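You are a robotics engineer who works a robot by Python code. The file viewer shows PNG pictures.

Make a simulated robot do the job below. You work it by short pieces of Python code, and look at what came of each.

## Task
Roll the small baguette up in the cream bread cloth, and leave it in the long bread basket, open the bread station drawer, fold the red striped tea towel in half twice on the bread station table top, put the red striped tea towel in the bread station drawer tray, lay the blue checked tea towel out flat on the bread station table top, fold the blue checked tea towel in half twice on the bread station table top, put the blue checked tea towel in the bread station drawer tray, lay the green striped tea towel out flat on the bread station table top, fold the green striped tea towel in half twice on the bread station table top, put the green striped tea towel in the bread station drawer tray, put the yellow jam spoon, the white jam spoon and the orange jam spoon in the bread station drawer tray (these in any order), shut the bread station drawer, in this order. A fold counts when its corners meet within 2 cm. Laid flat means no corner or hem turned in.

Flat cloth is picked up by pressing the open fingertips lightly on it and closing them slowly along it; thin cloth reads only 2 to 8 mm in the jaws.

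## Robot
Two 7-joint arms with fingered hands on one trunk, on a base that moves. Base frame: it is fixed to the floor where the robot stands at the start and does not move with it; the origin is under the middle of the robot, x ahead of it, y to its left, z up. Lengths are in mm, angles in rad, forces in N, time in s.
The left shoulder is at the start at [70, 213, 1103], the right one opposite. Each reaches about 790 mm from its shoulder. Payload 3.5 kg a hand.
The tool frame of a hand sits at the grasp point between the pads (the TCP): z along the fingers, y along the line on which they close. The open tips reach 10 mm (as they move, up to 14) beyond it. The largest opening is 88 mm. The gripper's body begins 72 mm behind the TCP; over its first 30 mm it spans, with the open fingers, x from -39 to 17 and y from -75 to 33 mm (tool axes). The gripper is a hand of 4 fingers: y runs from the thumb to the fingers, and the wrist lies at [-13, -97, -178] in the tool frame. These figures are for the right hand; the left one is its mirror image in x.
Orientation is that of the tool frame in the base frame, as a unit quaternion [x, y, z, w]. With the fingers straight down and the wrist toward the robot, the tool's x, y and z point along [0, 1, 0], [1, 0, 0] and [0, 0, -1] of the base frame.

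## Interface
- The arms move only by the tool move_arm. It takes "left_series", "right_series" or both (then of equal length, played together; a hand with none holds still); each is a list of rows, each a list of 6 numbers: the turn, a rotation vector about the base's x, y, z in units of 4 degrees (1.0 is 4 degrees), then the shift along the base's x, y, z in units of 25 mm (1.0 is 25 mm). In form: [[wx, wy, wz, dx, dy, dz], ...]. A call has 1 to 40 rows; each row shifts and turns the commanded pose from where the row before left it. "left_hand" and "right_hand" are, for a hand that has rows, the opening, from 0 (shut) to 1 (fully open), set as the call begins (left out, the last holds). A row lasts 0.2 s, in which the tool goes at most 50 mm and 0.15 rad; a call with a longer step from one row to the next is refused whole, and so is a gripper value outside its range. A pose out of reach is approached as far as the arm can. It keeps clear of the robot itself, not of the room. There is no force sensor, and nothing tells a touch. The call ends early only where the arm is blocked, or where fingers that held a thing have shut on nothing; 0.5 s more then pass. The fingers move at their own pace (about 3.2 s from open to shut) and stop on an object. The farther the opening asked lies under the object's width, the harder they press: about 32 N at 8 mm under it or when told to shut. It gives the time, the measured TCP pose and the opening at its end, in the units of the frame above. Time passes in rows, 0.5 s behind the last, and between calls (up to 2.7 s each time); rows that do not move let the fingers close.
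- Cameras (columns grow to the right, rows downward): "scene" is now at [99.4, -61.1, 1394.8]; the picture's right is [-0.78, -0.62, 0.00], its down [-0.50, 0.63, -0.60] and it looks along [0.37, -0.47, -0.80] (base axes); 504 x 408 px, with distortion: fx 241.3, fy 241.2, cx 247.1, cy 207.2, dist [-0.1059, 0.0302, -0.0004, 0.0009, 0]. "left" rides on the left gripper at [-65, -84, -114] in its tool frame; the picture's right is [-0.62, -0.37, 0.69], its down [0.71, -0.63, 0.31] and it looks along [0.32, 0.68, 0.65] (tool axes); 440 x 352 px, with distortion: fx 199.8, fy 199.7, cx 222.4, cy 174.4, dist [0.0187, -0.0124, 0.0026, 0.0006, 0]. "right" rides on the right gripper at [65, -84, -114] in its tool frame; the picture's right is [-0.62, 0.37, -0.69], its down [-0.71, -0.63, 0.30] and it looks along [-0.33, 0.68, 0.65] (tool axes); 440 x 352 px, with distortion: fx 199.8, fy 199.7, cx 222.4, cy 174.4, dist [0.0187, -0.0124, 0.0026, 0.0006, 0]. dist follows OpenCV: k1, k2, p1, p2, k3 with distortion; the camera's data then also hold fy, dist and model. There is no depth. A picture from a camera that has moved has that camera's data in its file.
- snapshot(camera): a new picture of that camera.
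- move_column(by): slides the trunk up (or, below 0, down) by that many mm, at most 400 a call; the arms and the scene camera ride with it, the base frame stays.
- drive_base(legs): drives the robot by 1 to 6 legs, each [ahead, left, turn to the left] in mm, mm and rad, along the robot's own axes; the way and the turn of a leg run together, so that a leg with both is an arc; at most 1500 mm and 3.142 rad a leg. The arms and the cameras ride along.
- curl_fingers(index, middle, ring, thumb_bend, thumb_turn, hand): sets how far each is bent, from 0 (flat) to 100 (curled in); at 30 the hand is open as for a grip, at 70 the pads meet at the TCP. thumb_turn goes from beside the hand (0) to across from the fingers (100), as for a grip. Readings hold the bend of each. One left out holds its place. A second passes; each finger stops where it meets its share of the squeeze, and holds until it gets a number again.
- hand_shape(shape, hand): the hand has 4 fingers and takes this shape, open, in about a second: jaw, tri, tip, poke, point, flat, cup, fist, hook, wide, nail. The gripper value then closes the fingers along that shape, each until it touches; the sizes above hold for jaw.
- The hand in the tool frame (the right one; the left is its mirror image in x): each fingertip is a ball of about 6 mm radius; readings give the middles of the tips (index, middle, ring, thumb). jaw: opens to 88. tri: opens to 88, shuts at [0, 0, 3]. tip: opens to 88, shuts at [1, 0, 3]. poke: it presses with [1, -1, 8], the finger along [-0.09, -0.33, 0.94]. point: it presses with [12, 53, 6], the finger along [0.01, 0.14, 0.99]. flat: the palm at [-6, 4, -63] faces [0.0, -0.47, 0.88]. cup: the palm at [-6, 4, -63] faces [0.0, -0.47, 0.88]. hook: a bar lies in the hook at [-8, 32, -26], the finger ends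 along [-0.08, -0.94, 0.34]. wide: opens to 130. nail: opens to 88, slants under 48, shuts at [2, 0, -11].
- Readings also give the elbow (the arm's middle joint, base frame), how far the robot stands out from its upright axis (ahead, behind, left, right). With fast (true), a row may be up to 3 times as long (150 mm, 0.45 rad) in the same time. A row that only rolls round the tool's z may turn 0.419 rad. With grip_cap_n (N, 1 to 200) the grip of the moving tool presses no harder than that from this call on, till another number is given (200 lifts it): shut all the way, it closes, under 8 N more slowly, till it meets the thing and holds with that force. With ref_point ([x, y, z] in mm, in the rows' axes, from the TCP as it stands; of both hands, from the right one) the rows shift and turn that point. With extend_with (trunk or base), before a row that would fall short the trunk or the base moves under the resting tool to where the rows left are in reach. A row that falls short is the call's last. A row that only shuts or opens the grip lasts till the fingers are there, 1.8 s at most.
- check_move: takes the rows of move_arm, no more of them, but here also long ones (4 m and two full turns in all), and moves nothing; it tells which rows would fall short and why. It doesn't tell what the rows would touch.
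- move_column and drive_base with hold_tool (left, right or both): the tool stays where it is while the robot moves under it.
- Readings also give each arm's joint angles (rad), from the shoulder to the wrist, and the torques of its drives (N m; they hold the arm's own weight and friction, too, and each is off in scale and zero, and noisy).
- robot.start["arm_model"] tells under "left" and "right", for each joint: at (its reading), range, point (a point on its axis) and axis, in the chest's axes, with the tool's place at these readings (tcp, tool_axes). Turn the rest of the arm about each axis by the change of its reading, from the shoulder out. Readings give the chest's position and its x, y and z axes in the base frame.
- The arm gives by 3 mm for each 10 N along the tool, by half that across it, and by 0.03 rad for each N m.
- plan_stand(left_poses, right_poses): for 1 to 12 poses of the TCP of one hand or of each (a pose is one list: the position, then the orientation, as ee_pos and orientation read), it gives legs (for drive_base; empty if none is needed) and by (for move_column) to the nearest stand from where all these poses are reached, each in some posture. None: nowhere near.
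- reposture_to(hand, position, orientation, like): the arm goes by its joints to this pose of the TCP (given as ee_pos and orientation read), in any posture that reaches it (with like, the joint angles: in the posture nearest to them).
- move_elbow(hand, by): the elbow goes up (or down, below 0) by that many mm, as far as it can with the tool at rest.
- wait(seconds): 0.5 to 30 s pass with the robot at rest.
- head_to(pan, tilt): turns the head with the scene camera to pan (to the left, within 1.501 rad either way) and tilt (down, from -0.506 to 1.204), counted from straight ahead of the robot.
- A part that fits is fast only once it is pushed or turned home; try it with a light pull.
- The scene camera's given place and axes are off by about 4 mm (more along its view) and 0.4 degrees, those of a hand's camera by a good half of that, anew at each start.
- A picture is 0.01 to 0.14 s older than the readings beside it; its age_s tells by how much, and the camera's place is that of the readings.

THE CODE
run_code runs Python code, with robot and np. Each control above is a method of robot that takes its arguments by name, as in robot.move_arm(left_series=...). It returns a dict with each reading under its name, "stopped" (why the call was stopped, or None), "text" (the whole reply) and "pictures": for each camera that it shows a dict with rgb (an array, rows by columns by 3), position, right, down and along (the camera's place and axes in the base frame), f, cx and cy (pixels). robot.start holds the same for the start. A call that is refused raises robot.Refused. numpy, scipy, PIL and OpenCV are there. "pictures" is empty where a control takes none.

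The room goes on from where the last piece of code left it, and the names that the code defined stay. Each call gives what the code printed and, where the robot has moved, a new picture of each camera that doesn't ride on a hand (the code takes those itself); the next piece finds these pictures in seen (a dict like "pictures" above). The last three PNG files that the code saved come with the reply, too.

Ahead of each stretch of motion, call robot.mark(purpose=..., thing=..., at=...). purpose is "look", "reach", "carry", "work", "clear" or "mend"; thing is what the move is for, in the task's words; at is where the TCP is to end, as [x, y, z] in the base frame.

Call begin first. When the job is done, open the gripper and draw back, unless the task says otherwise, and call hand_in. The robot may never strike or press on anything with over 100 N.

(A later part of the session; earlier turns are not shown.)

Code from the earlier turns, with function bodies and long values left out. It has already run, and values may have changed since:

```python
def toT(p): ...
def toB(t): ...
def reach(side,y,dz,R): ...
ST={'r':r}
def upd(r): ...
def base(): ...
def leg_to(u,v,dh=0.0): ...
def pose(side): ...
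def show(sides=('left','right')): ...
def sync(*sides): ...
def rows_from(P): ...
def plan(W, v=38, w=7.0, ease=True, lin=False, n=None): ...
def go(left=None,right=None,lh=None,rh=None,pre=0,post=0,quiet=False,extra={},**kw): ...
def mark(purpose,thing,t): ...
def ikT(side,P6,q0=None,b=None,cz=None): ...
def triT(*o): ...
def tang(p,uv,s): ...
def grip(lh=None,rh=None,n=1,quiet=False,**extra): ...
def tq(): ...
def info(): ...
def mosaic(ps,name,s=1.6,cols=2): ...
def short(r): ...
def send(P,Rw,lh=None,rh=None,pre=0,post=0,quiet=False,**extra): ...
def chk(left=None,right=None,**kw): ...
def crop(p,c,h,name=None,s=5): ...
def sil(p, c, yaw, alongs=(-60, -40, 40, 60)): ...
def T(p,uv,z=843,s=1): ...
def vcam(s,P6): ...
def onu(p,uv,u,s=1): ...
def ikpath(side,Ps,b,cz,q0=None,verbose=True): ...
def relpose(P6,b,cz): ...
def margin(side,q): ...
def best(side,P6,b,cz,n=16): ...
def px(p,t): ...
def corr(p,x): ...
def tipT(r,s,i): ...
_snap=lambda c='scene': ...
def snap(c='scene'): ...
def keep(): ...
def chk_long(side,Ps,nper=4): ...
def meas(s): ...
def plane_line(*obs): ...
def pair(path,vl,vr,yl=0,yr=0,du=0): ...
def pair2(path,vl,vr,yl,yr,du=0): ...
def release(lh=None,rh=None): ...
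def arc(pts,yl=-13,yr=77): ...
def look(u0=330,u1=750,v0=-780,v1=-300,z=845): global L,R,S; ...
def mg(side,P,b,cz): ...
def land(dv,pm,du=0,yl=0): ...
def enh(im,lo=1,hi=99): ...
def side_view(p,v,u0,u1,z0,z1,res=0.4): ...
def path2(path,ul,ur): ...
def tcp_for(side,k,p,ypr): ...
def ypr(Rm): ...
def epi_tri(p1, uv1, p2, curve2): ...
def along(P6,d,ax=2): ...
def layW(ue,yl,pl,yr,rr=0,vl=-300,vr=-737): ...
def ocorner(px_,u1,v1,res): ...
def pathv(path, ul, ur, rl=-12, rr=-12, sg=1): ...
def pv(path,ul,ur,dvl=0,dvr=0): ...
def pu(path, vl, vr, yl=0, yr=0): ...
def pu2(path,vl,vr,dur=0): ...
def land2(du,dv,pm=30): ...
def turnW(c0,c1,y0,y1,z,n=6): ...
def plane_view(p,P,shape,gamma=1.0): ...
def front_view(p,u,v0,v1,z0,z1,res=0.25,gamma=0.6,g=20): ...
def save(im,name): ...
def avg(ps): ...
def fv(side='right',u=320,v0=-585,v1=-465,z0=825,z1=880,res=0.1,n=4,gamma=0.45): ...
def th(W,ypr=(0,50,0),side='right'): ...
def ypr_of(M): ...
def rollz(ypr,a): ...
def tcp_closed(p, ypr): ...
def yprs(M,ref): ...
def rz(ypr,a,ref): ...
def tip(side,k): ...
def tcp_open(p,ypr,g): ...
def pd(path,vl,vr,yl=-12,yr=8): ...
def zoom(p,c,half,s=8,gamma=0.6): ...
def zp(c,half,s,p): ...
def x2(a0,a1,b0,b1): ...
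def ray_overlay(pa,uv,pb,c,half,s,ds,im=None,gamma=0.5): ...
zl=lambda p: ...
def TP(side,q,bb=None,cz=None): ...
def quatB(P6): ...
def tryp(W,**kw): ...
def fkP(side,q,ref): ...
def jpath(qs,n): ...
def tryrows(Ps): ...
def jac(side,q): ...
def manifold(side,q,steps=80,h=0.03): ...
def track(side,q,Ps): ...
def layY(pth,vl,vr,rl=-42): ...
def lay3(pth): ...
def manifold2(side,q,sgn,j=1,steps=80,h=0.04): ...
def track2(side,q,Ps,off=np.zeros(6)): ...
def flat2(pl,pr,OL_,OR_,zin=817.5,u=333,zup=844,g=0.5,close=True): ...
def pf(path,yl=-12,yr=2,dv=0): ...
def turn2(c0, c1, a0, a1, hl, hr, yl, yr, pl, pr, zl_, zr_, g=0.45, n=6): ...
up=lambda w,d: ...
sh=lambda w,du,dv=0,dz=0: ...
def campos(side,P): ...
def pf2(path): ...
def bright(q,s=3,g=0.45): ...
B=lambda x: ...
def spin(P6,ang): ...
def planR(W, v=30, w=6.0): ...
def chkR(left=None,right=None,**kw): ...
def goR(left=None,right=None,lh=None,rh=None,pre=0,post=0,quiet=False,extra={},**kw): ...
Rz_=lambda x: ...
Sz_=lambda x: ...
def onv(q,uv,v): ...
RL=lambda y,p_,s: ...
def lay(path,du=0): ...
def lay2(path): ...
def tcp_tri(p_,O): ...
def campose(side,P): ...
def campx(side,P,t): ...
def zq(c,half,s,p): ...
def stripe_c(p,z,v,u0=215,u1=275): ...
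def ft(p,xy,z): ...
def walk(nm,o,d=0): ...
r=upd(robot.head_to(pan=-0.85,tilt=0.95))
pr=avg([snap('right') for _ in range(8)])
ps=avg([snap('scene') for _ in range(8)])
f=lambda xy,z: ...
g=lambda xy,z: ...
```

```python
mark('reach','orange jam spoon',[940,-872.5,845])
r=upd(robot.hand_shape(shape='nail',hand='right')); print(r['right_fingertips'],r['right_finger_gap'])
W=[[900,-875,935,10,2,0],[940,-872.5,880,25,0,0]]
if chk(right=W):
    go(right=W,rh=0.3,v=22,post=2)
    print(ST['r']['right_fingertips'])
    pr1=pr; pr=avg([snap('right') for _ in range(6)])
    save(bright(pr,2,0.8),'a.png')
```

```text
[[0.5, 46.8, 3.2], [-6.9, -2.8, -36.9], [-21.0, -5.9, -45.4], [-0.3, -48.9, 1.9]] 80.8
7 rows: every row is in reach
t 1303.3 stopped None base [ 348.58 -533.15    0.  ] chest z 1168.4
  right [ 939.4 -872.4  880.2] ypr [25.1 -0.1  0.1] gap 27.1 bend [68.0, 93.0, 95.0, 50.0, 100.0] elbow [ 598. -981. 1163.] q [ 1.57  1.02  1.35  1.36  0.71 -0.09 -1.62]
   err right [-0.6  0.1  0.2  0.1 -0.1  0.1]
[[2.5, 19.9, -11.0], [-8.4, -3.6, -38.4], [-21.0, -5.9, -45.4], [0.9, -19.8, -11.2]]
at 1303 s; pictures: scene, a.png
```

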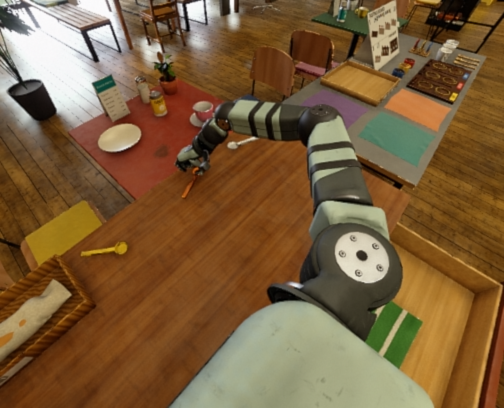

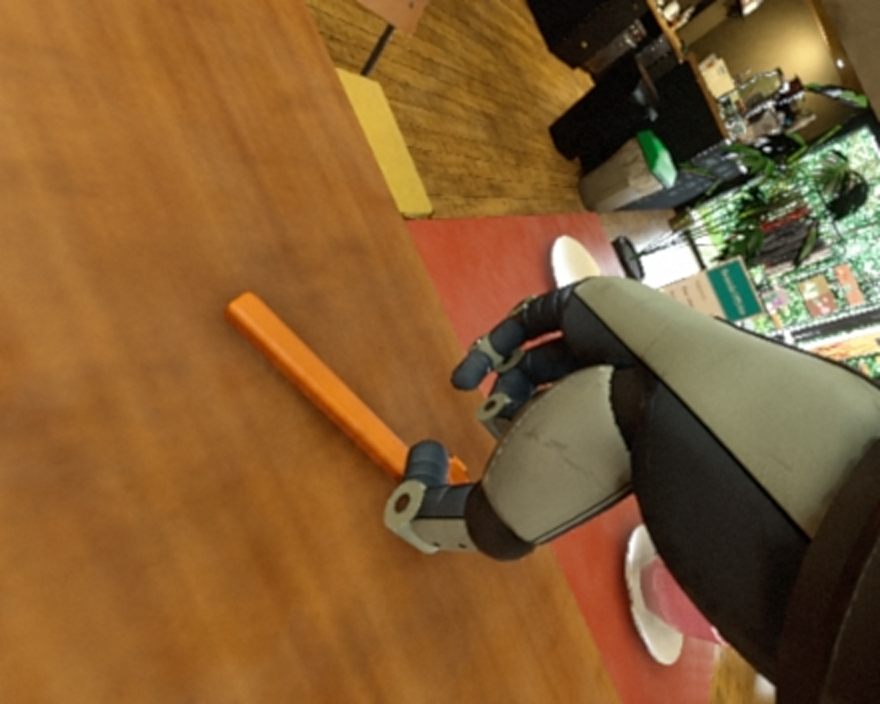

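```python
save(zoom(pr,(165,195),62,8,0.8),'a.png')
ps=avg([snap('scene') for _ in range(6)]); save(zoom(ps,(243,143),25,20,0.9),'b.png')
print(toT(pr['position']))
```

```text
[ 836.32 -849.52  993.7 ]
at 1303 s; pictures: a.png, b.png
```

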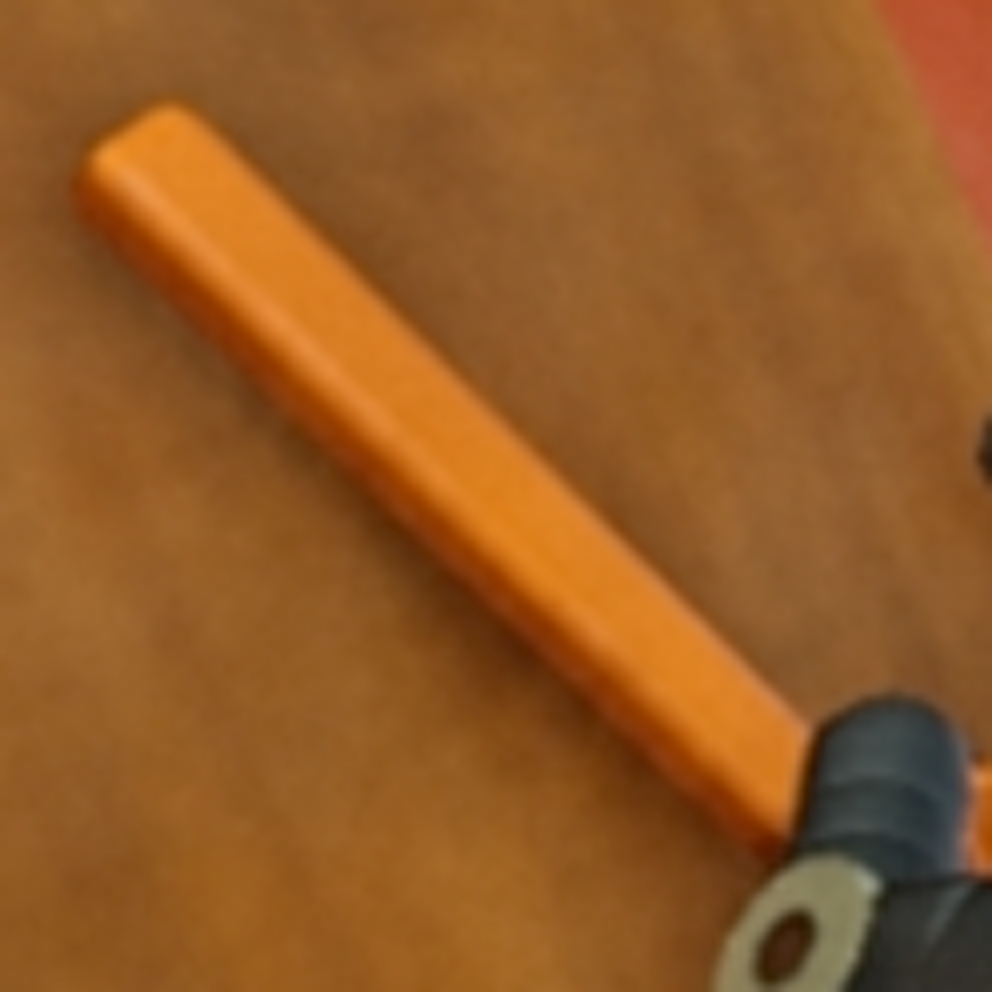

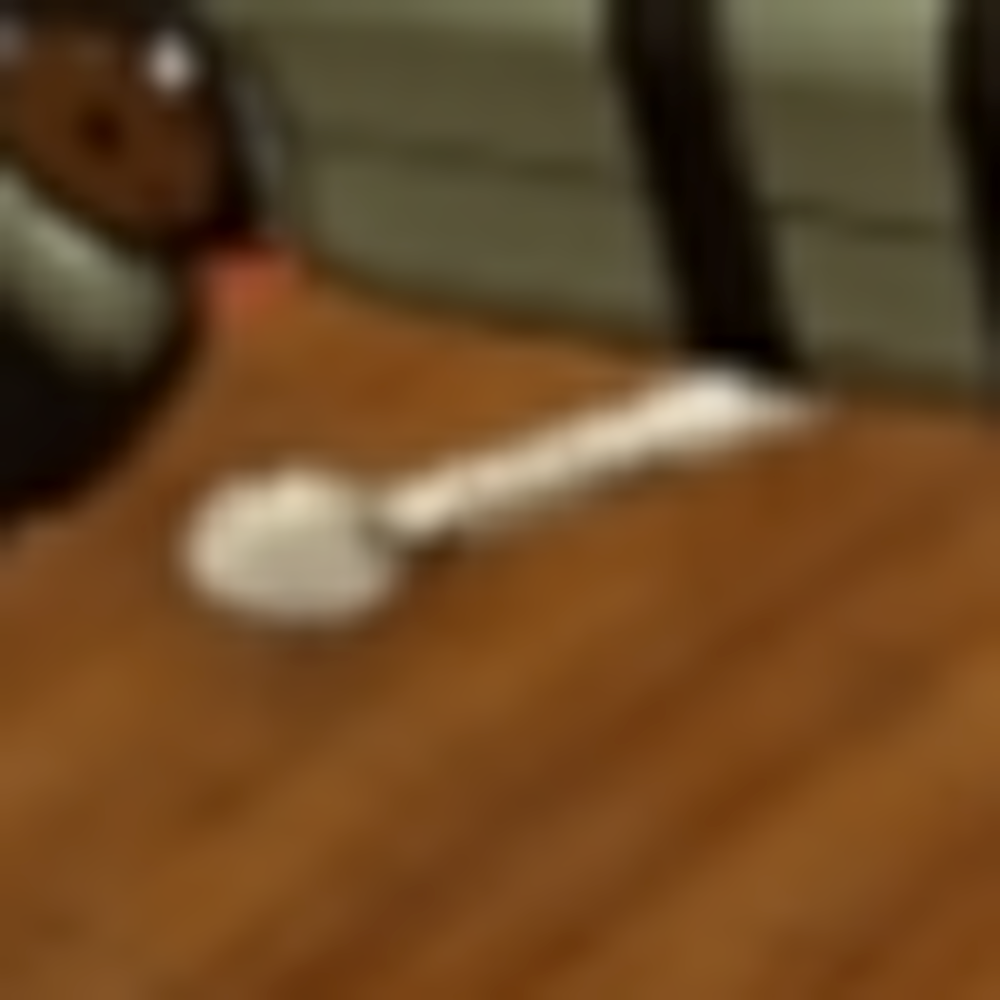

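```python
f=lambda xy,z: T(pr,zq((165,195),62,8,xy),z)
print(triT((pr,zq((165,195),62,8,(178,98)),1),(pr1,zq((148,160),52,10,(100,342)),1)))
print(triT((pr,zq((165,195),62,8,(88,155)),1),(pr1,zq((148,160),52,10,(78,422)),1)))
for z in (843,849,852):
    print(z,'far',f((190,108),z),f((805,722),z),'near top',f((97,162),z),f((700,745),z),'near bot',f((80,200),z),f((700,800),z))
g=lambda xy,z: T(ps,zq((243,143),25,20,xy),z)
print('white',g((295,545),853),g((400,515),850),g((760,390),849))
print(tip('right',0),tip('right',3),px(pr,tip('right',0)),px(pr,tip('right',3)))
```

```text
(array([ 910.1, -801.2,  855.1]), [0.2, 0.2])
(array([ 901.2, -804.3,  852.1]), [0.8, 0.8])
843 far [ 917.5 -798.1  843. ] [ 956.5 -884.6  843. ] near top [ 906.8 -801.8  843. ] [ 941.8 -880.1  843. ] near bot [ 903.9 -805.1  843. ] [ 938.9 -885.2  843. ]
849 far [ 914.2 -800.1  849. ] [ 951.8 -883.2  849. ] near top [ 904.  -803.7  849. ] [ 937.6 -878.9  849. ] near bot [ 901.2 -806.8  849. ] [ 934.8 -883.8  849. ]
852 far [ 912.6 -801.1  852. ] [ 949.4 -882.5  852. ] near top [ 902.6 -804.6  852. ] [ 935.5 -878.3  852. ] near bot [ 899.8 -807.7  852. ] [ 932.8 -883.1  852. ]
white [  960.1 -1083.7   853. ] [  953.5 -1105.7   850. ] [  926.8 -1180.5   849. ]
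[ 956.38 -861.72  891.18] [ 921.11 -880.02  891.43] [229.66 187.39] [210.63 229.98]
at 1303 s; pictures: none, as the robot has not moved
```

```python
go(right=[[940.5,-872.5,850,24,0,0],[940.5,-872.5,838.5,24,0,0]],v=12)
print(ST['r']['right_fingertips'])
pa=snap('right')
grip(rh=0,n=2,grip_cap_n=5)
pb=snap('right')
save(np.hstack([zoom(pa,(205,205),60,5,0.8),zoom(pb,(205,205),60,5,0.8)]),'a.png')
```

```text
t 1305.3 stopped None base [ 348.68 -533.14    0.  ] chest z 1167.0
  right [ 940.9 -871.9  838.9] ypr [24.1 -0.1  0.2] gap 27.1 bend [68.0, 93.0, 95.0, 50.0, 100.0] elbow [ 604. -975. 1143.] q [ 1.47  0.99  1.35  1.31  0.62 -0.08 -1.63]
   err right [ 0.4  0.6  0.4  0.1 -0.1  0.2]
[[2.5, 19.9, -11.0], [-8.4, -3.6, -38.4], [-21.0, -5.9, -45.4], [0.9, -19.8, -11.2]]
t 1307.2 stopped None base [ 348.68 -533.14    0.  ] chest z 1167.0
  right [ 941.1 -871.7  838.9] ypr [24.1 -0.1  0.2] gap 8.0 bend [74.0, 97.0, 98.0, 50.0, 100.0] elbow [ 604. -975. 1143.] q [ 1.47  0.99  1.35  1.31  0.62 -0.08 -1.63]
   tips [[3.1, 7.9, -10.4], [-8.0, -2.6, -45.4], [-21.0, -5.9, -51.6], [1.7, -11.9, -12.1]] err [ 0.6  0.8  0.4  0.1 -0.1  0.2]
at 1307 s; pictures: scene, a.png
```

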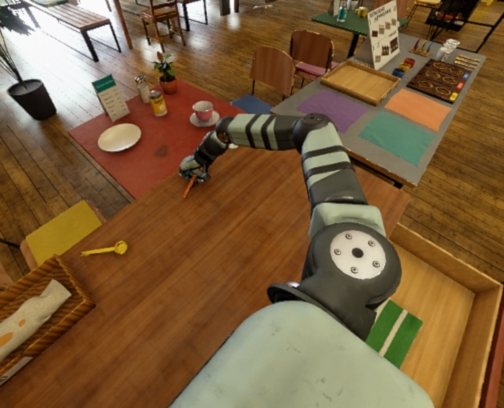

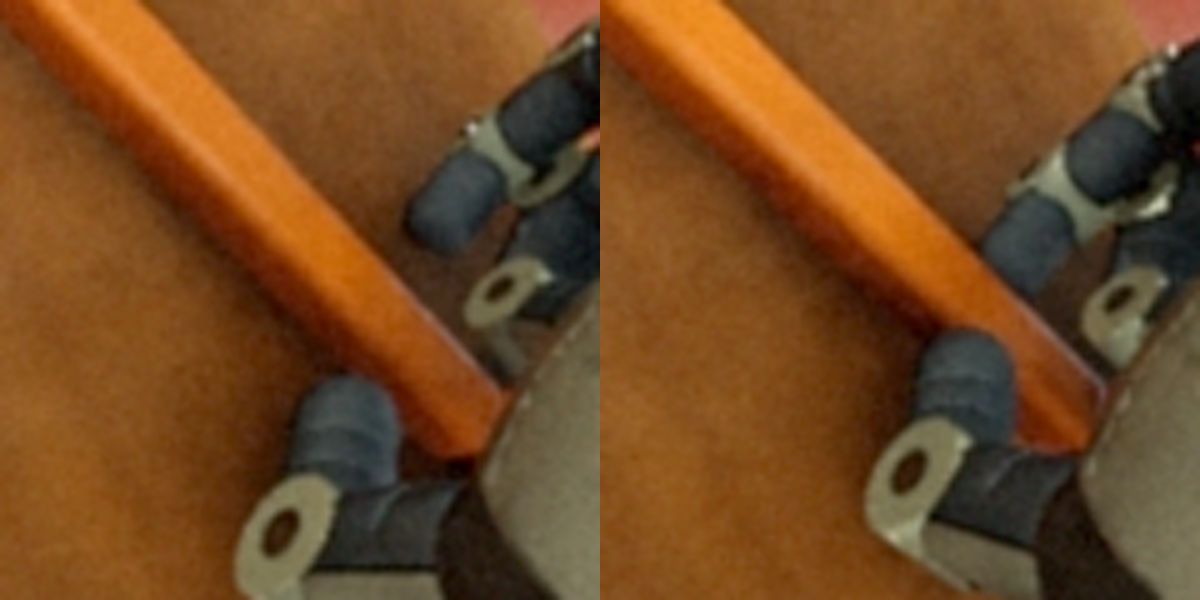

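```python
mark('carry','orange jam spoon',[200,-1050,712])
go(right=[[940.5,-872.5,879,24,0,0]],v=8,ease=False)
print(ST['r']['right_fingertips'])
pc=avg([snap('right') for _ in range(3)])
save(np.hstack([bright(pb,1.5,0.8),bright(pc,1.5,0.8)]),'a.png')
save(zoom(pc,(205,205),60,8,0.8),'b.png')
```

```text
t 1308.8 stopped None base [ 348.68 -533.14    0.  ] chest z 1166.9
  right [ 940.8 -872.1  879.6] ypr [24.1 -0.1  0.2] gap 7.6 bend [74.0, 100.0, 100.0, 50.0, 100.0] elbow [ 599. -980. 1162.] q [ 1.58  1.02  1.35  1.36  0.71 -0.08 -1.6 ]
   err right [ 0.3  0.4  0.6  0.1 -0.1  0.2]
[[3.1, 7.9, -10.4], [-7.9, -1.7, -48.1], [-20.9, -5.1, -53.1], [1.7, -11.9, -12.1]]
at 1309 s; pictures: scene, a.png, b.png
```

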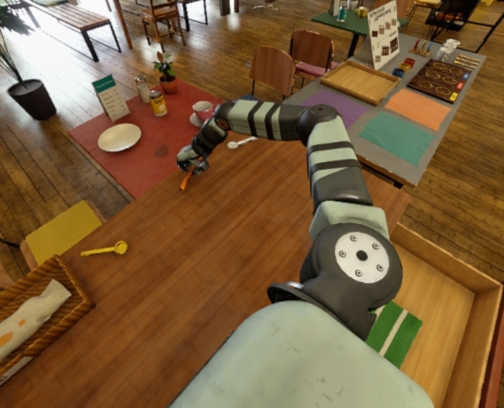

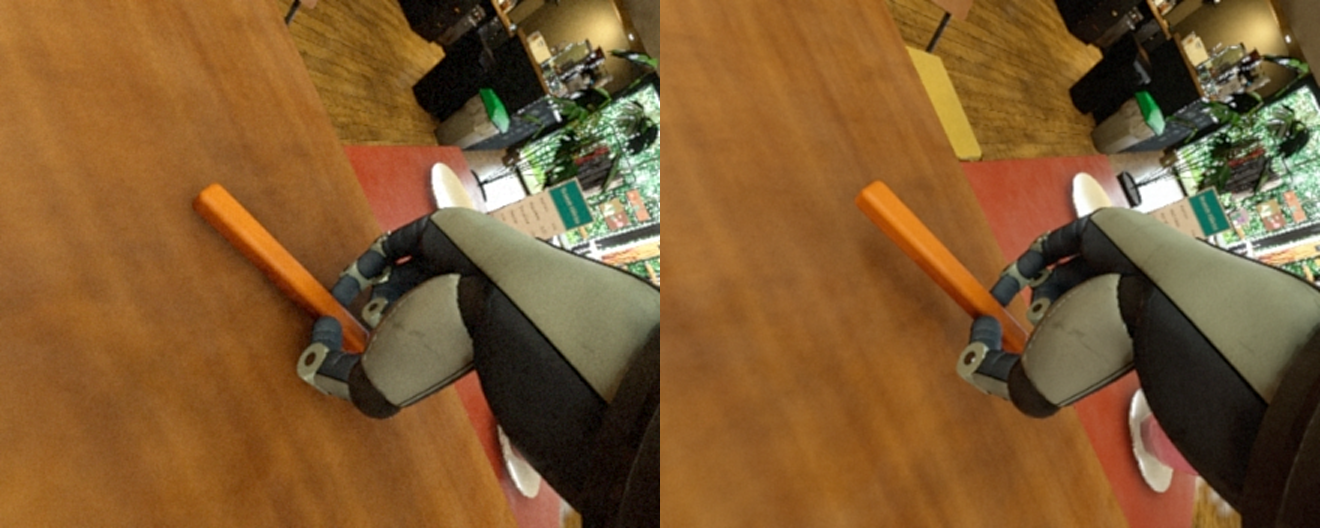

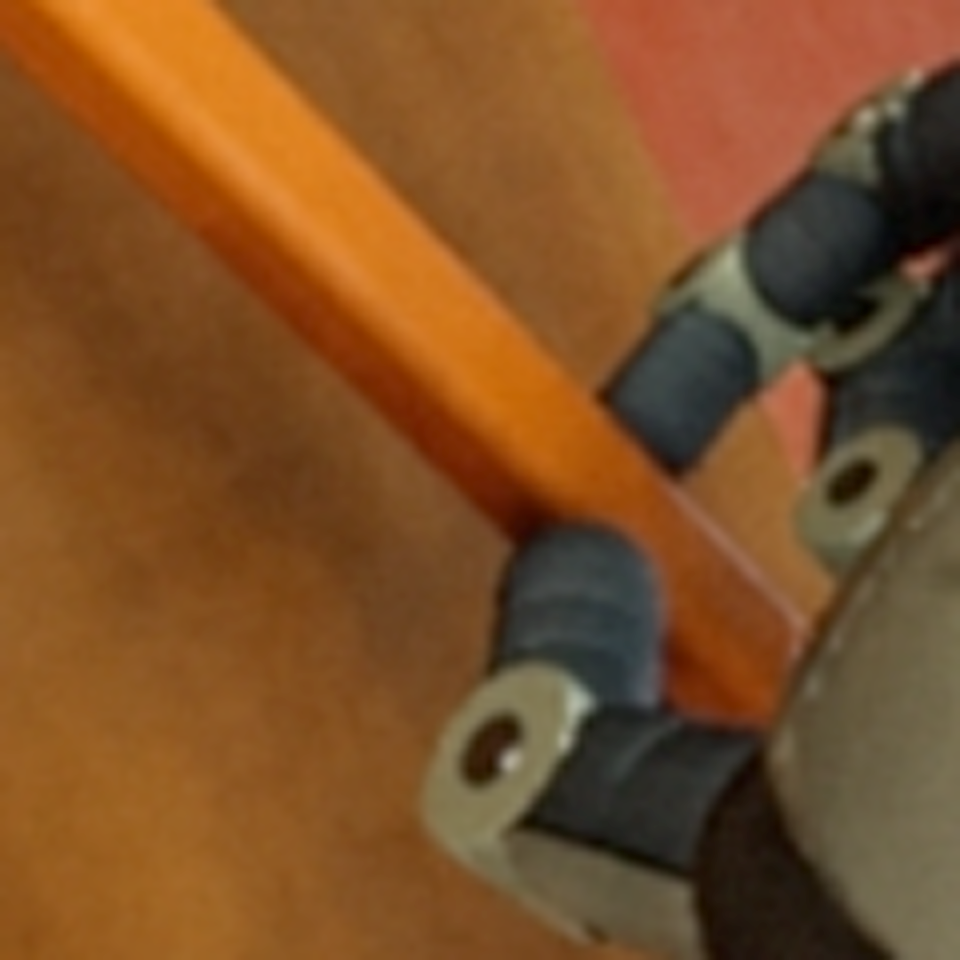

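```python
W=[[800,-985,925,-5,0,0],[560,-1130,930,-50,0,0],[330,-1165,905,-80,0,0],[215,-1155,850,-90,0,0],[195,-1150,745,-90,0,0]]
mark('carry','orange jam spoon',[195,-1150,704])
if chk(right=W,v=36):
    go(right=W,v=36)
    pr=avg([snap('right') for _ in range(5)])
    save(bright(pr,2,0.7),'a.png')
```

```text
27 rows: every row is in reach
t 1315.3 stopped None base [ 348.68 -533.14    0.  ] chest z 1167.9
  right [  195.3 -1149.8   746.2] ypr [-89.8  -0.1  -0.2] gap 7.6 bend [74.0, 100.0, 100.0, 50.0, 100.0] elbow [ 242. -980. 1197.] q [ 1.25  2.23  0.11  1.53 -0.52  0.29 -0.64]
   err right [ 0.3  0.2  1.2  0.2 -0.1 -0.2]
at 1315 s; pictures: scene, a.png
```

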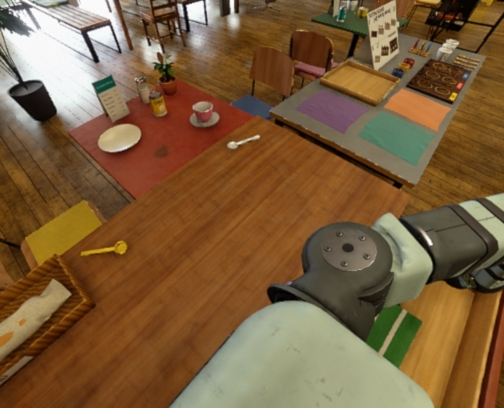

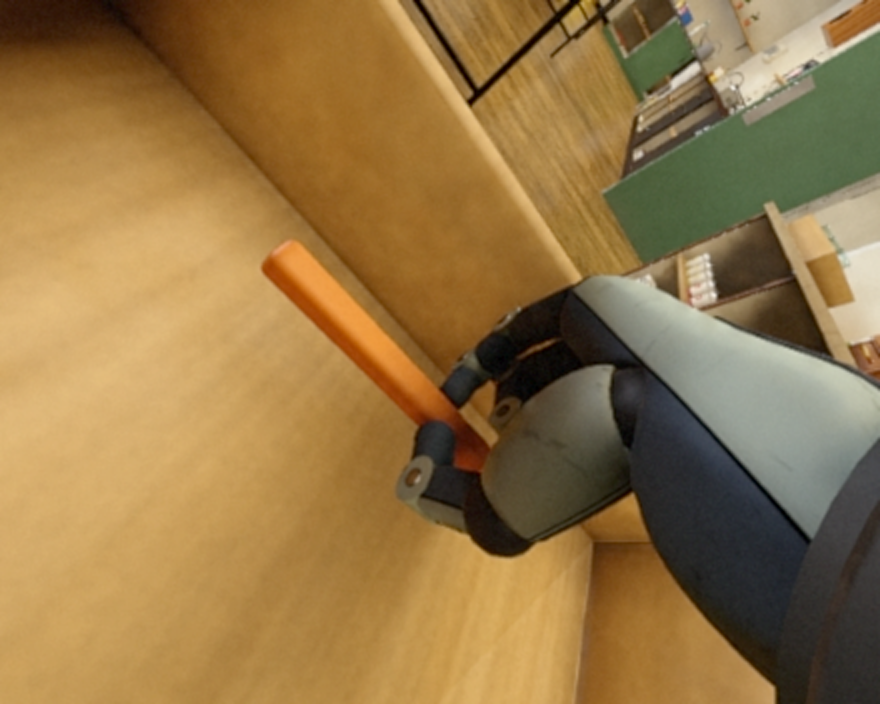

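```python
for z in (700,707,714):
    print(z,[T(pr,(x/2,y/2),z) for x,y in ((200,105),(400,325),(595,541),(578,700))])
print([T(pr,(x/2,y/2),795) for x,y in ((385,10),(560,268))])
ps=avg([snap('scene') for _ in range(6)]); psw=ps
save(zoom(ps,(243,143),25,20,0.9),'b.png')
```

```text
700 [array([  347.3, -1215.9,   700. ]), array([  212.5, -1217.9,   700. ]), array([   -5.7, -1220.8,   700. ]), array([   -7.5, -1126.6,   700. ])]
707 [array([  343.5, -1209.3,   707. ]), array([  214.6, -1211.2,   707. ]), array([    6., -1214.,   707.]), array([    4.3, -1123.9,   707. ])]
714 [array([  339.7, -1202.8,   714. ]), array([  216.7, -1204.6,   714. ]), array([   17.6, -1207.2,   714. ]), array([   16. , -1121.3,   714. ])]
[array([  308.3, -1215. ,   795. ]), array([  201.6, -1216.7,   795. ])]
at 1315 s; pictures: b.png
```

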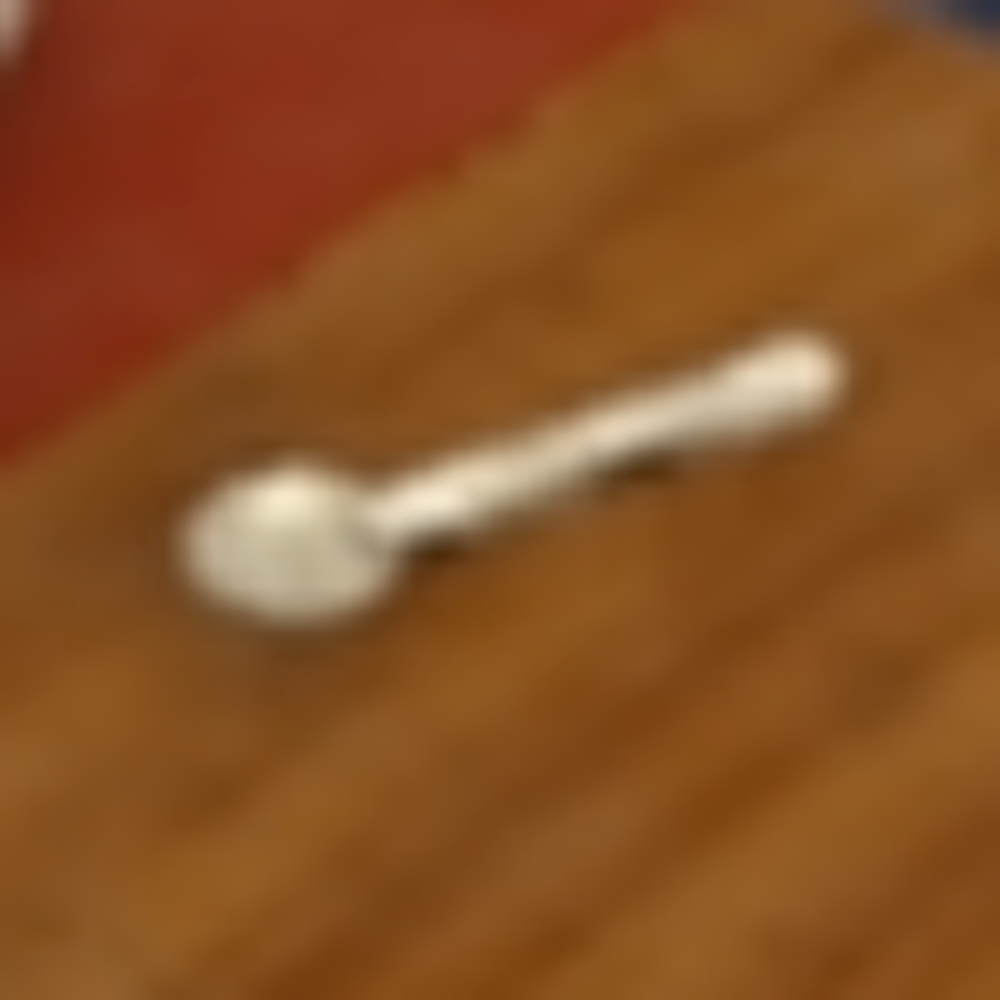

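```python
go(right=[[195,-1146,716,-90,0,0],[195,-1146,703.5,-90,0,0]],v=12)
pa=avg([snap('right') for _ in range(3)])
print(ST['r']['right_fingertips'],ST['r']['right_joint torques'])
save(bright(pa,2,0.7),'a.png')
```

```text
t 1317.4 stopped None base [ 348.68 -533.14    0.  ] chest z 1169.9
  right [  195.9 -1145.5   703.6] ypr [-89.8  -0.2  -0.1] gap 7.6 bend [74.0, 100.0, 100.0, 50.0, 100.0] elbow [ 229. -970. 1157.] q [ 1.48  2.27  0.    1.41 -0.47  0.29 -0.7 ]
   err right [ 0.9  0.5  0.1  0.2 -0.2 -0.1]
[[3.1, 7.9, -10.4], [-7.9, -1.7, -48.1], [-20.9, -5.1, -53.1], [1.7, -11.9, -12.1]] [-8.04, 0.87, 0.95, -1.19, -0.86, 0.43, -0.04]
at 1317 s; pictures: scene, a.png
```

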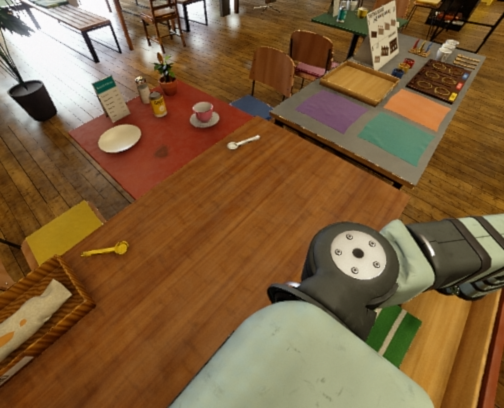

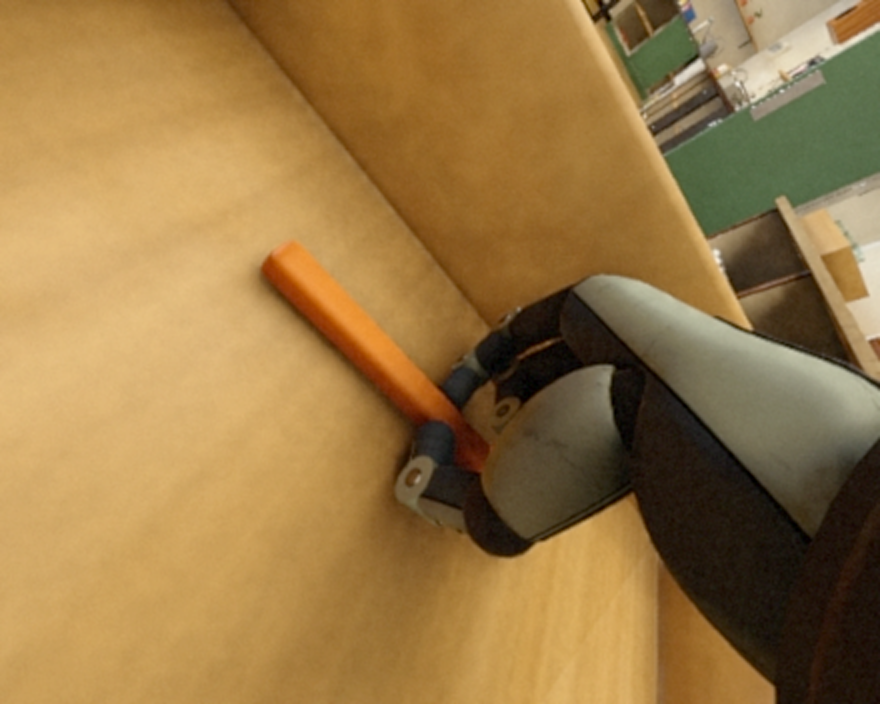

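```python
for z in (700,704,707,710):
    print(z,[T(pr,(x/2,y/2),z)[1] for x,y in ((200,105),(400,325))],[T(pa,(x/2,y/2),z)[1] for x,y in ((232,5),(485,320))])
g=lambda xy,z: T(psw,zq((243,143),25,20,xy),z)
e_=g((835,365),849); n_=g((400,520),850); print(g((295,545),852),n_,e_)
d_=(n_-e_)[:2]; d_/=np.linalg.norm(d_); gw=e_[:2]+76*d_; yw=np.degrees(np.arctan2(-d_[0],d_[1])); print(gw,yw)
```

```text
700 [np.float64(-1215.9), np.float64(-1217.9)] [np.float64(-1219.6), np.float64(-1221.4)]
704 [np.float64(-1212.1), np.float64(-1214.1)] [np.float64(-1214.3), np.float64(-1216.0)]
707 [np.float64(-1209.3), np.float64(-1211.2)] [np.float64(-1210.2), np.float64(-1212.0)]
710 [np.float64(-1206.5), np.float64(-1208.4)] [np.float64(-1206.2), np.float64(-1207.9)]
[  959.7 -1085.5   852. ] [  951.3 -1105.6   850. ] [  919.3 -1197.2   849. ]
[  944.36 -1125.45] -19.256605106538693
at 1317 s; pictures: none, as the robot has not moved
```

```python
mark('clear','orange jam spoon',[195,-1146,750])
grip(rh=0.29,n=1,quiet=True); print(ST['r']['right_finger_gap'],ST['r']['right_fingertips'])
if ST['r']['right_finger_gap']>18:
    go(right=[[195,-1146,750,-90,0,0]],v=20)
pa=avg([snap('right') for _ in range(3)])
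save(bright(pa,2,0.7),'a.png')
```

```text
25.8 [[1.9, 18.7, -10.5], [-7.8, -3.0, -40.0], [-21.3, -6.0, -47.1], [2.6, -19.3, -11.5]]
t 1320.3 stopped None base [ 348.68 -533.14    0.  ] chest z 1169.9
  right [  195.6 -1146.1   749.9] ypr [-89.8  -0.2  -0.2] gap 25.8 bend [69.0, 93.0, 95.0, 50.0, 100.0] elbow [ 242. -980. 1201.] q [ 1.24  2.23  0.12  1.55 -0.53  0.3  -0.65]
   err right [ 0.6 -0.1 -0.1  0.2 -0.2 -0.2]
at 1320 s; pictures: scene, a.png
```

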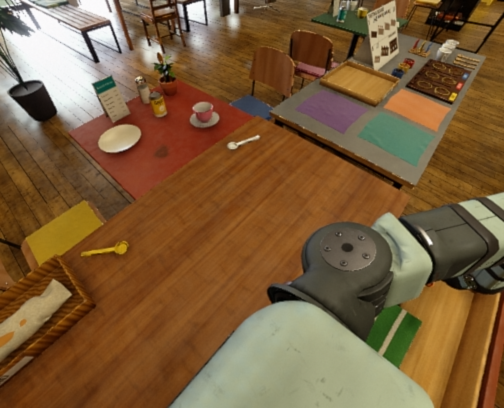

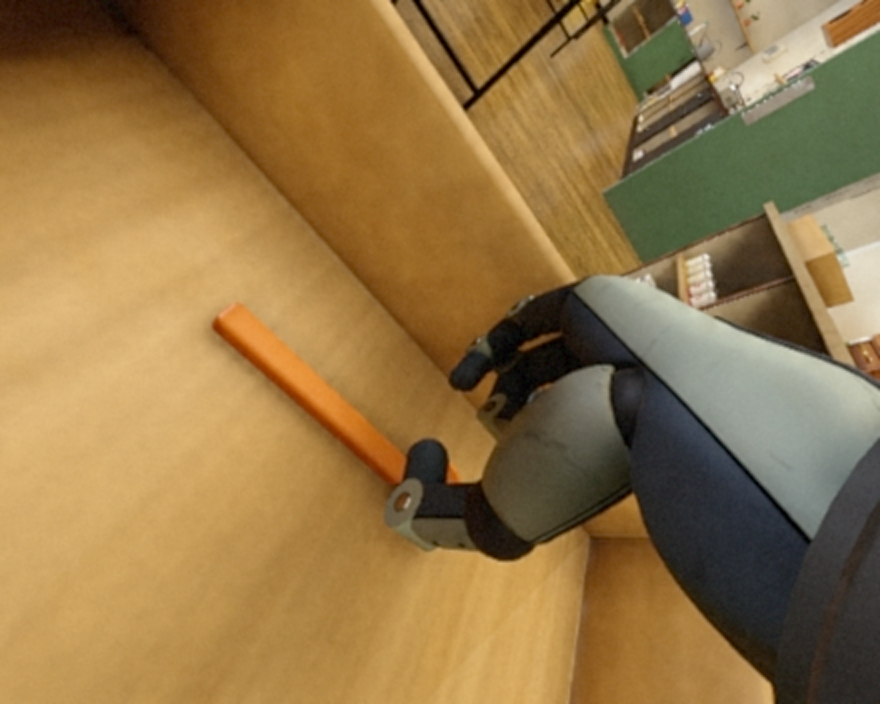

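```python
W=[[220,-1150,850,-88,0,0],[340,-1160,905,-76,0,0],[600,-1160,925,-45,0,0],[860,-1135,905,-24,0,0],[944,-1125,876,-19.5,0,0]]
mark('reach','white jam spoon',[944,-1125,839])
if chk(right=W,v=42):
    go(right=W,v=42)
    pr=avg([snap('right') for _ in range(6)])
    save(bright(pr,2,0.8),'a.png')
    save(zoom(pr,(235,230),70,7,0.9),'b.png')
```

```text
22 rows: every row is in reach
t 1328.5 stopped None base [ 348.58 -533.15    0.  ] chest z 1167.9
  right [  944.7 -1124.8   876.1] ypr [-19.7  -0.    0. ] gap 25.8 bend [69.0, 93.0, 95.0, 50.0, 100.0] elbow [ 652. -929. 1170.] q [ 1.69  0.63 -0.56  0.6  -0.61 -0.27  0.24]
   err right [ 0.7  0.2  0.1 -0.2 -0.   0. ]
at 1329 s; pictures: scene, a.png, b.png
```

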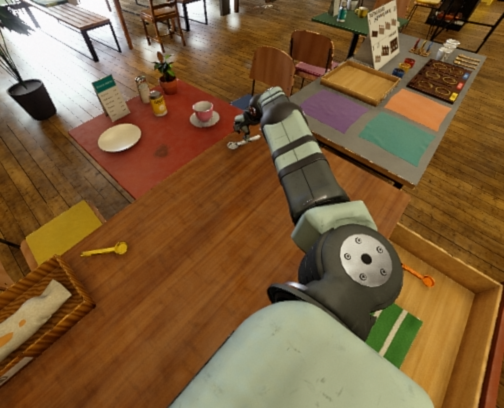

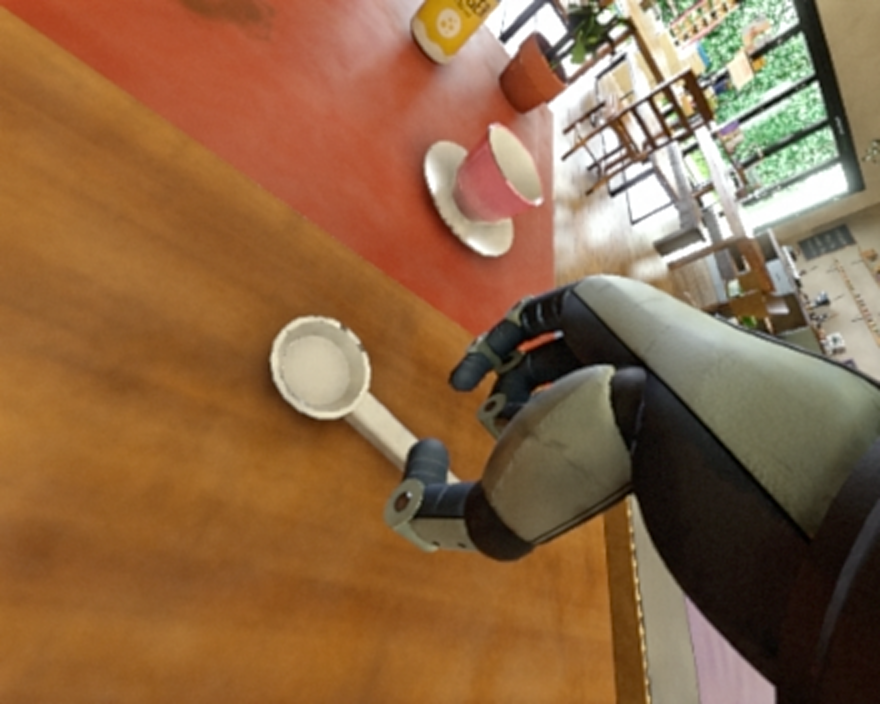

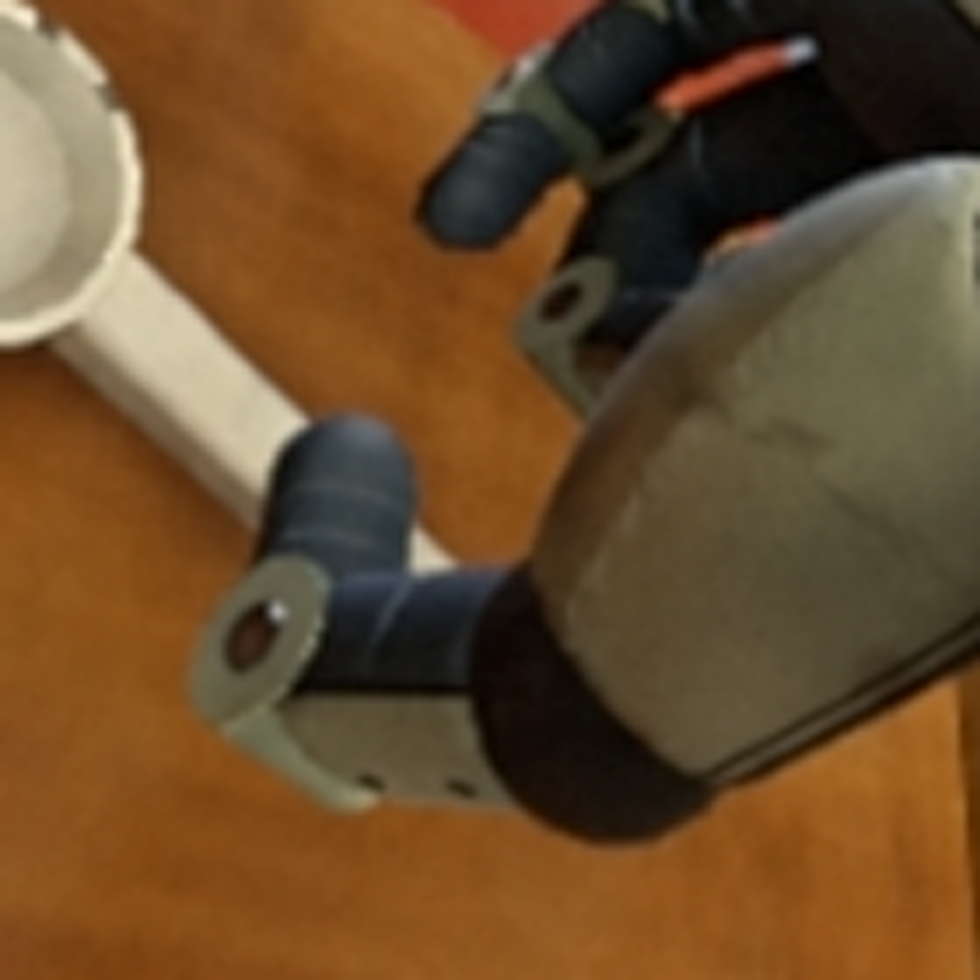

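```python
f=lambda xy,z: T(pr,zq((235,230),70,7,xy),z)
fa=[f(xy,851) for xy in ((135,252),(305,415),(455,565))]; nb=[f(xy,843) for xy in ((52,348),(255,532))]
print(fa,nb, 'bowl',T(pr,(160,184),854))
d_=(fa[0]-fa[2])[:2]; d_/=np.linalg.norm(d_); print(np.degrees(np.arctan2(-d_[0],d_[1])))
n_=np.array([d_[1],-d_[0]]); print((fa[1][:2]-nb[1][:2])@n_, (fa[1][:2]-[944,-1125])@n_,(nb[1][:2]-[944,-1125])@n_,(fa[0][:2]-[944,-1125])@d_)
```

```text
[array([  958.2, -1111.2,   851. ]), array([  948.3, -1141. ,   851. ]), array([  937.8, -1170.6,   851. ])] [array([  946.3, -1108.2,   843. ]), array([  934.7, -1142.6,   843. ])] bowl [  956.5 -1087.1   854. ]
-18.95423169951129
12.342885005470993 9.263851075700673 -3.0790339297703198 17.664082333681097
at 1329 s; pictures: none, as the robot has not moved
```

```python
Gw=[944.6,-1132.5]
go(right=[Gw+[856,-19,0,0],Gw+[838.5,-19,0,0]],v=12)
pa=snap('right')
grip(rh=0,n=2,grip_cap_n=5)
pb=snap('right')
if 5<ST['r']['right_finger_gap']<14:
    mark('carry','white jam spoon',[195,-1098,704])
    go(right=[Gw+[879,-19,0,0]],v=8,ease=False)
pc=snap('right')
save(np.hstack([zoom(q_,(195,195),70,4,0.8) for q_ in (pa,pb,pc)]),'a.png')
```

```text
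t 1329.9 stopped None base [ 348.68 -533.14    0.  ] chest z 1168.0
  right [  945.8 -1132.4   838.2] ypr [-19.2  -0.1   0.1] gap 25.8 bend [70.0, 93.0, 95.0, 50.0, 100.0] elbow [ 630. -944. 1105.] q [ 1.41  0.73 -0.16  0.26 -0.49 -0.46  0.1 ]
   err right [ 1.2  0.1 -0.3 -0.2 -0.1  0.1]
t 1331.8 stopped None base [ 348.68 -533.14    0.  ] chest z 1167.9
  right [  945.8 -1132.2   838. ] ypr [-19.2  -0.1   0.1] gap 8.0 bend [74.0, 98.0, 99.0, 50.0, 100.0] elbow [ 630. -944. 1105.] q [ 1.41  0.73 -0.16  0.26 -0.49 -0.46  0.1 ]
   tips [[3.3, 8.0, -11.1], [-7.4, -3.0, -46.1], [-21.4, -5.4, -52.1], [1.9, -13.0, -12.5]] err [ 1.2  0.3 -0.5 -0.2 -0.1  0.1]
t 1333.5 stopped None base [ 348.68 -533.14    0.  ] chest z 1168.4
  right [  945.  -1132.2   878.6] ypr [-19.2  -0.1   0.1] gap 8.0 bend [74.0, 100.0, 100.0, 50.0, 100.0] elbow [ 643. -938. 1162.] q [ 1.66  0.68 -0.44  0.52 -0.57 -0.36  0.17]
   err right [ 0.4  0.3 -0.4 -0.2 -0.1  0.1]
at 1333 s; pictures: scene, a.png
```

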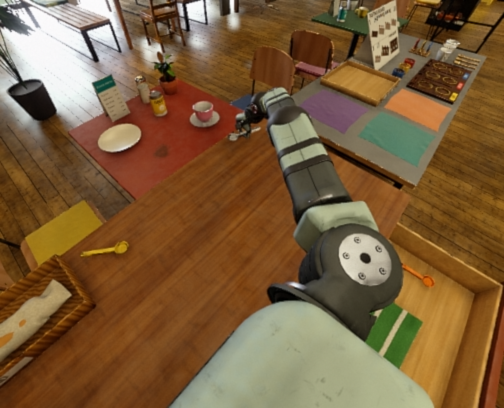

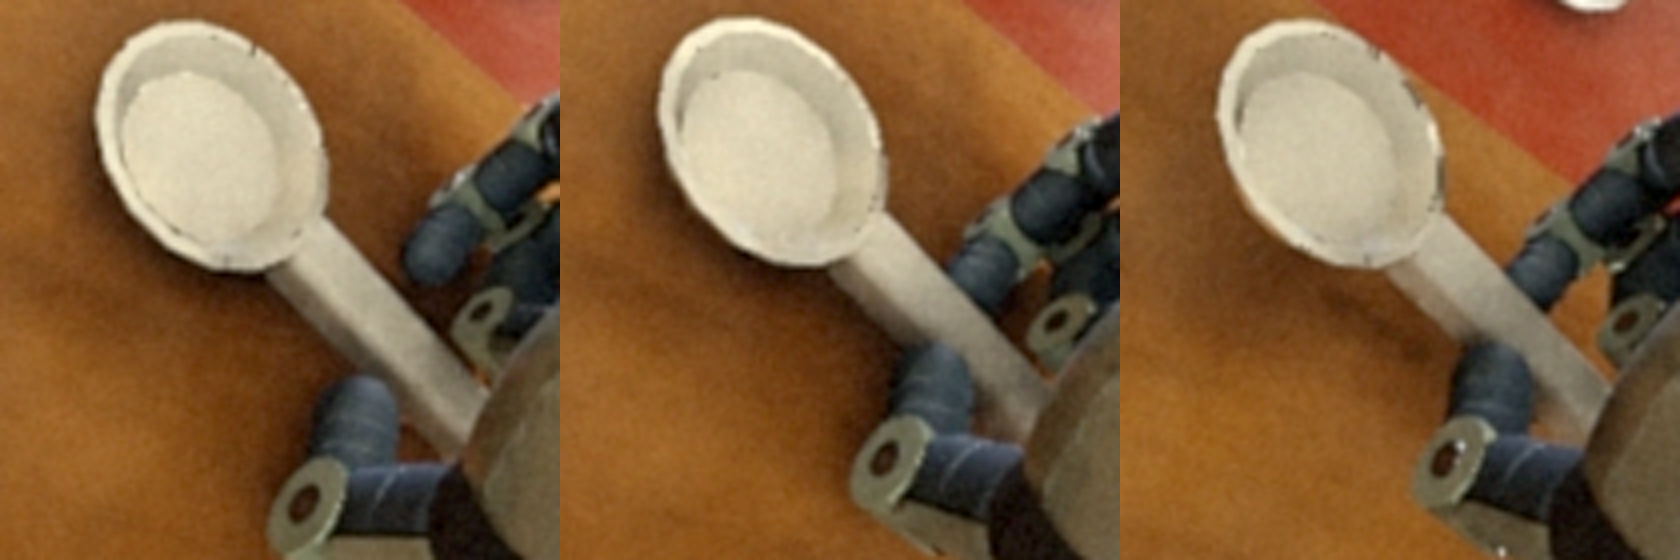

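```python
W=[[850,-1135,910,-25,0,0],[590,-1145,928,-50,0,0],[340,-1125,905,-80,0,0],[225,-1100,850,-90,0,0],[210,-1094,745,-90,0,0]]
mark('carry','white jam spoon',[210,-1094,704])
if chk(right=W,v=36):
    go(right=W,v=36)
    pr=avg([snap('right') for _ in range(3)])
    save(bright(pr,2,0.7),'a.png')
```

```text
25 rows: every row is in reach
t 1339.5 stopped None base [ 348.68 -533.14    0.  ] chest z 1168.4
  right [  209.4 -1093.4   745. ] ypr [-90.1   0.1  -0.3] gap 7.8 bend [74.0, 100.0, 100.0, 50.0, 100.0] elbow [  371. -1031.  1115.] q [ 2.56  1.73 -1.98  1.67 -1.15  0.82 -0.24]
   err right [-0.6  0.6  0.  -0.1  0.1 -0.3]
at 1340 s; pictures: scene, a.png
```

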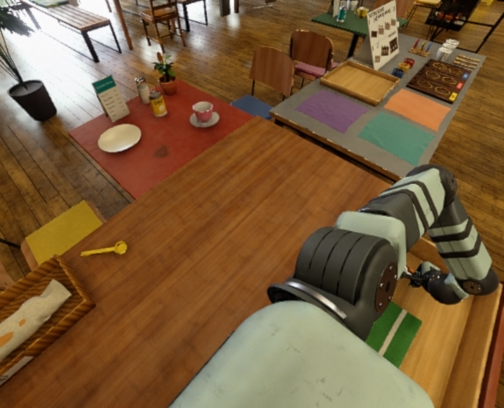

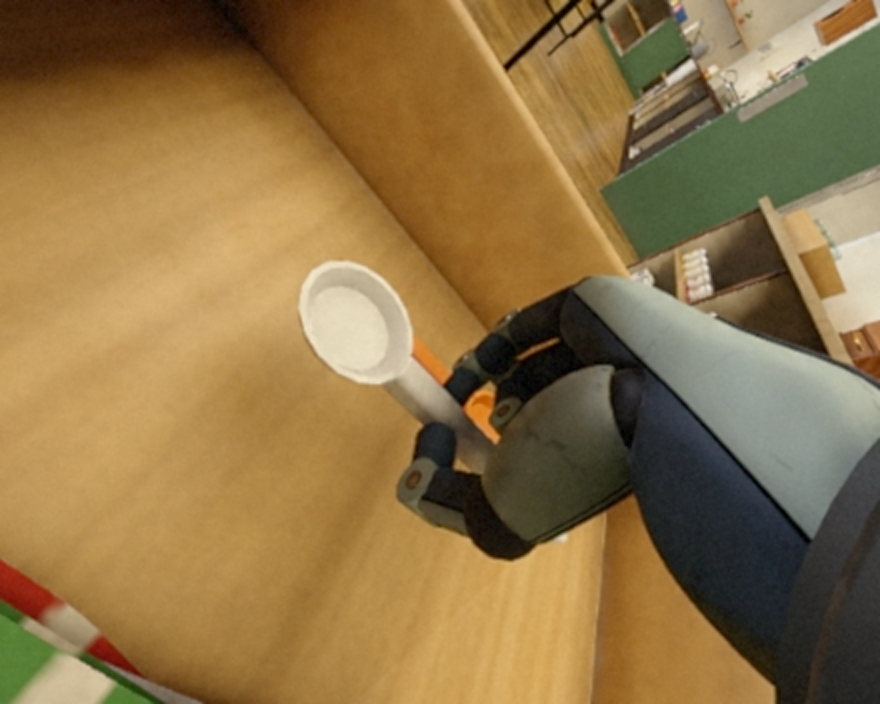

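```python
W=[[210,-1094,716,-90,0,0],[210,-1094,703.5,-90,0,0]]
if chk(right=W,v=12):
    go(right=W,v=12)
    pa=snap('right')
    mark('clear','white jam spoon',[210,-1094,750])
    grip(rh=0.29,n=1,quiet=True); print(ST['r']['right_finger_gap'])
    if ST['r']['right_finger_gap']>18:
        go(right=[[210,-1094,750,-90,0,0]],v=20)
    pb=snap('right')
    save(np.hstack([bright(pa,1.5,0.7),bright(pb,1.5,0.7)]),'a.png')
    ps=avg([snap('scene') for _ in range(6)])
    save(zoom(ps,(104,249),28,18,0.9),'c.png')
```

```text
5 rows: every row is in reach
t 1340.8 stopped None base [ 348.68 -533.14    0.  ] chest z 1168.4
  right [  210.1 -1093.5   704.2] ypr [-90.1   0.1  -0.2] gap 7.3 bend [74.0, 100.0, 100.0, 50.0, 100.0] elbow [  363. -1025.  1094.] q [ 2.59  1.8  -1.91  1.56 -0.99  0.83 -0.16]
   err right [ 0.1  0.5  0.7 -0.1  0.1 -0.2]
25.2
t 1343.5 stopped None base [ 348.68 -533.14    0.  ] chest z 1168.4
  right [  210.  -1093.3   750.5] ypr [-90.1   0.1  -0.3] gap 25.2 bend [69.0, 93.0, 95.0, 50.0, 100.0] elbow [  372. -1032.  1119.] q [ 2.52  1.71 -1.94  1.69 -1.17  0.81 -0.26]
   err right [ 0.   0.7  0.5 -0.1  0.1 -0.3]
at 1344 s; pictures: scene, a.png, c.png
```

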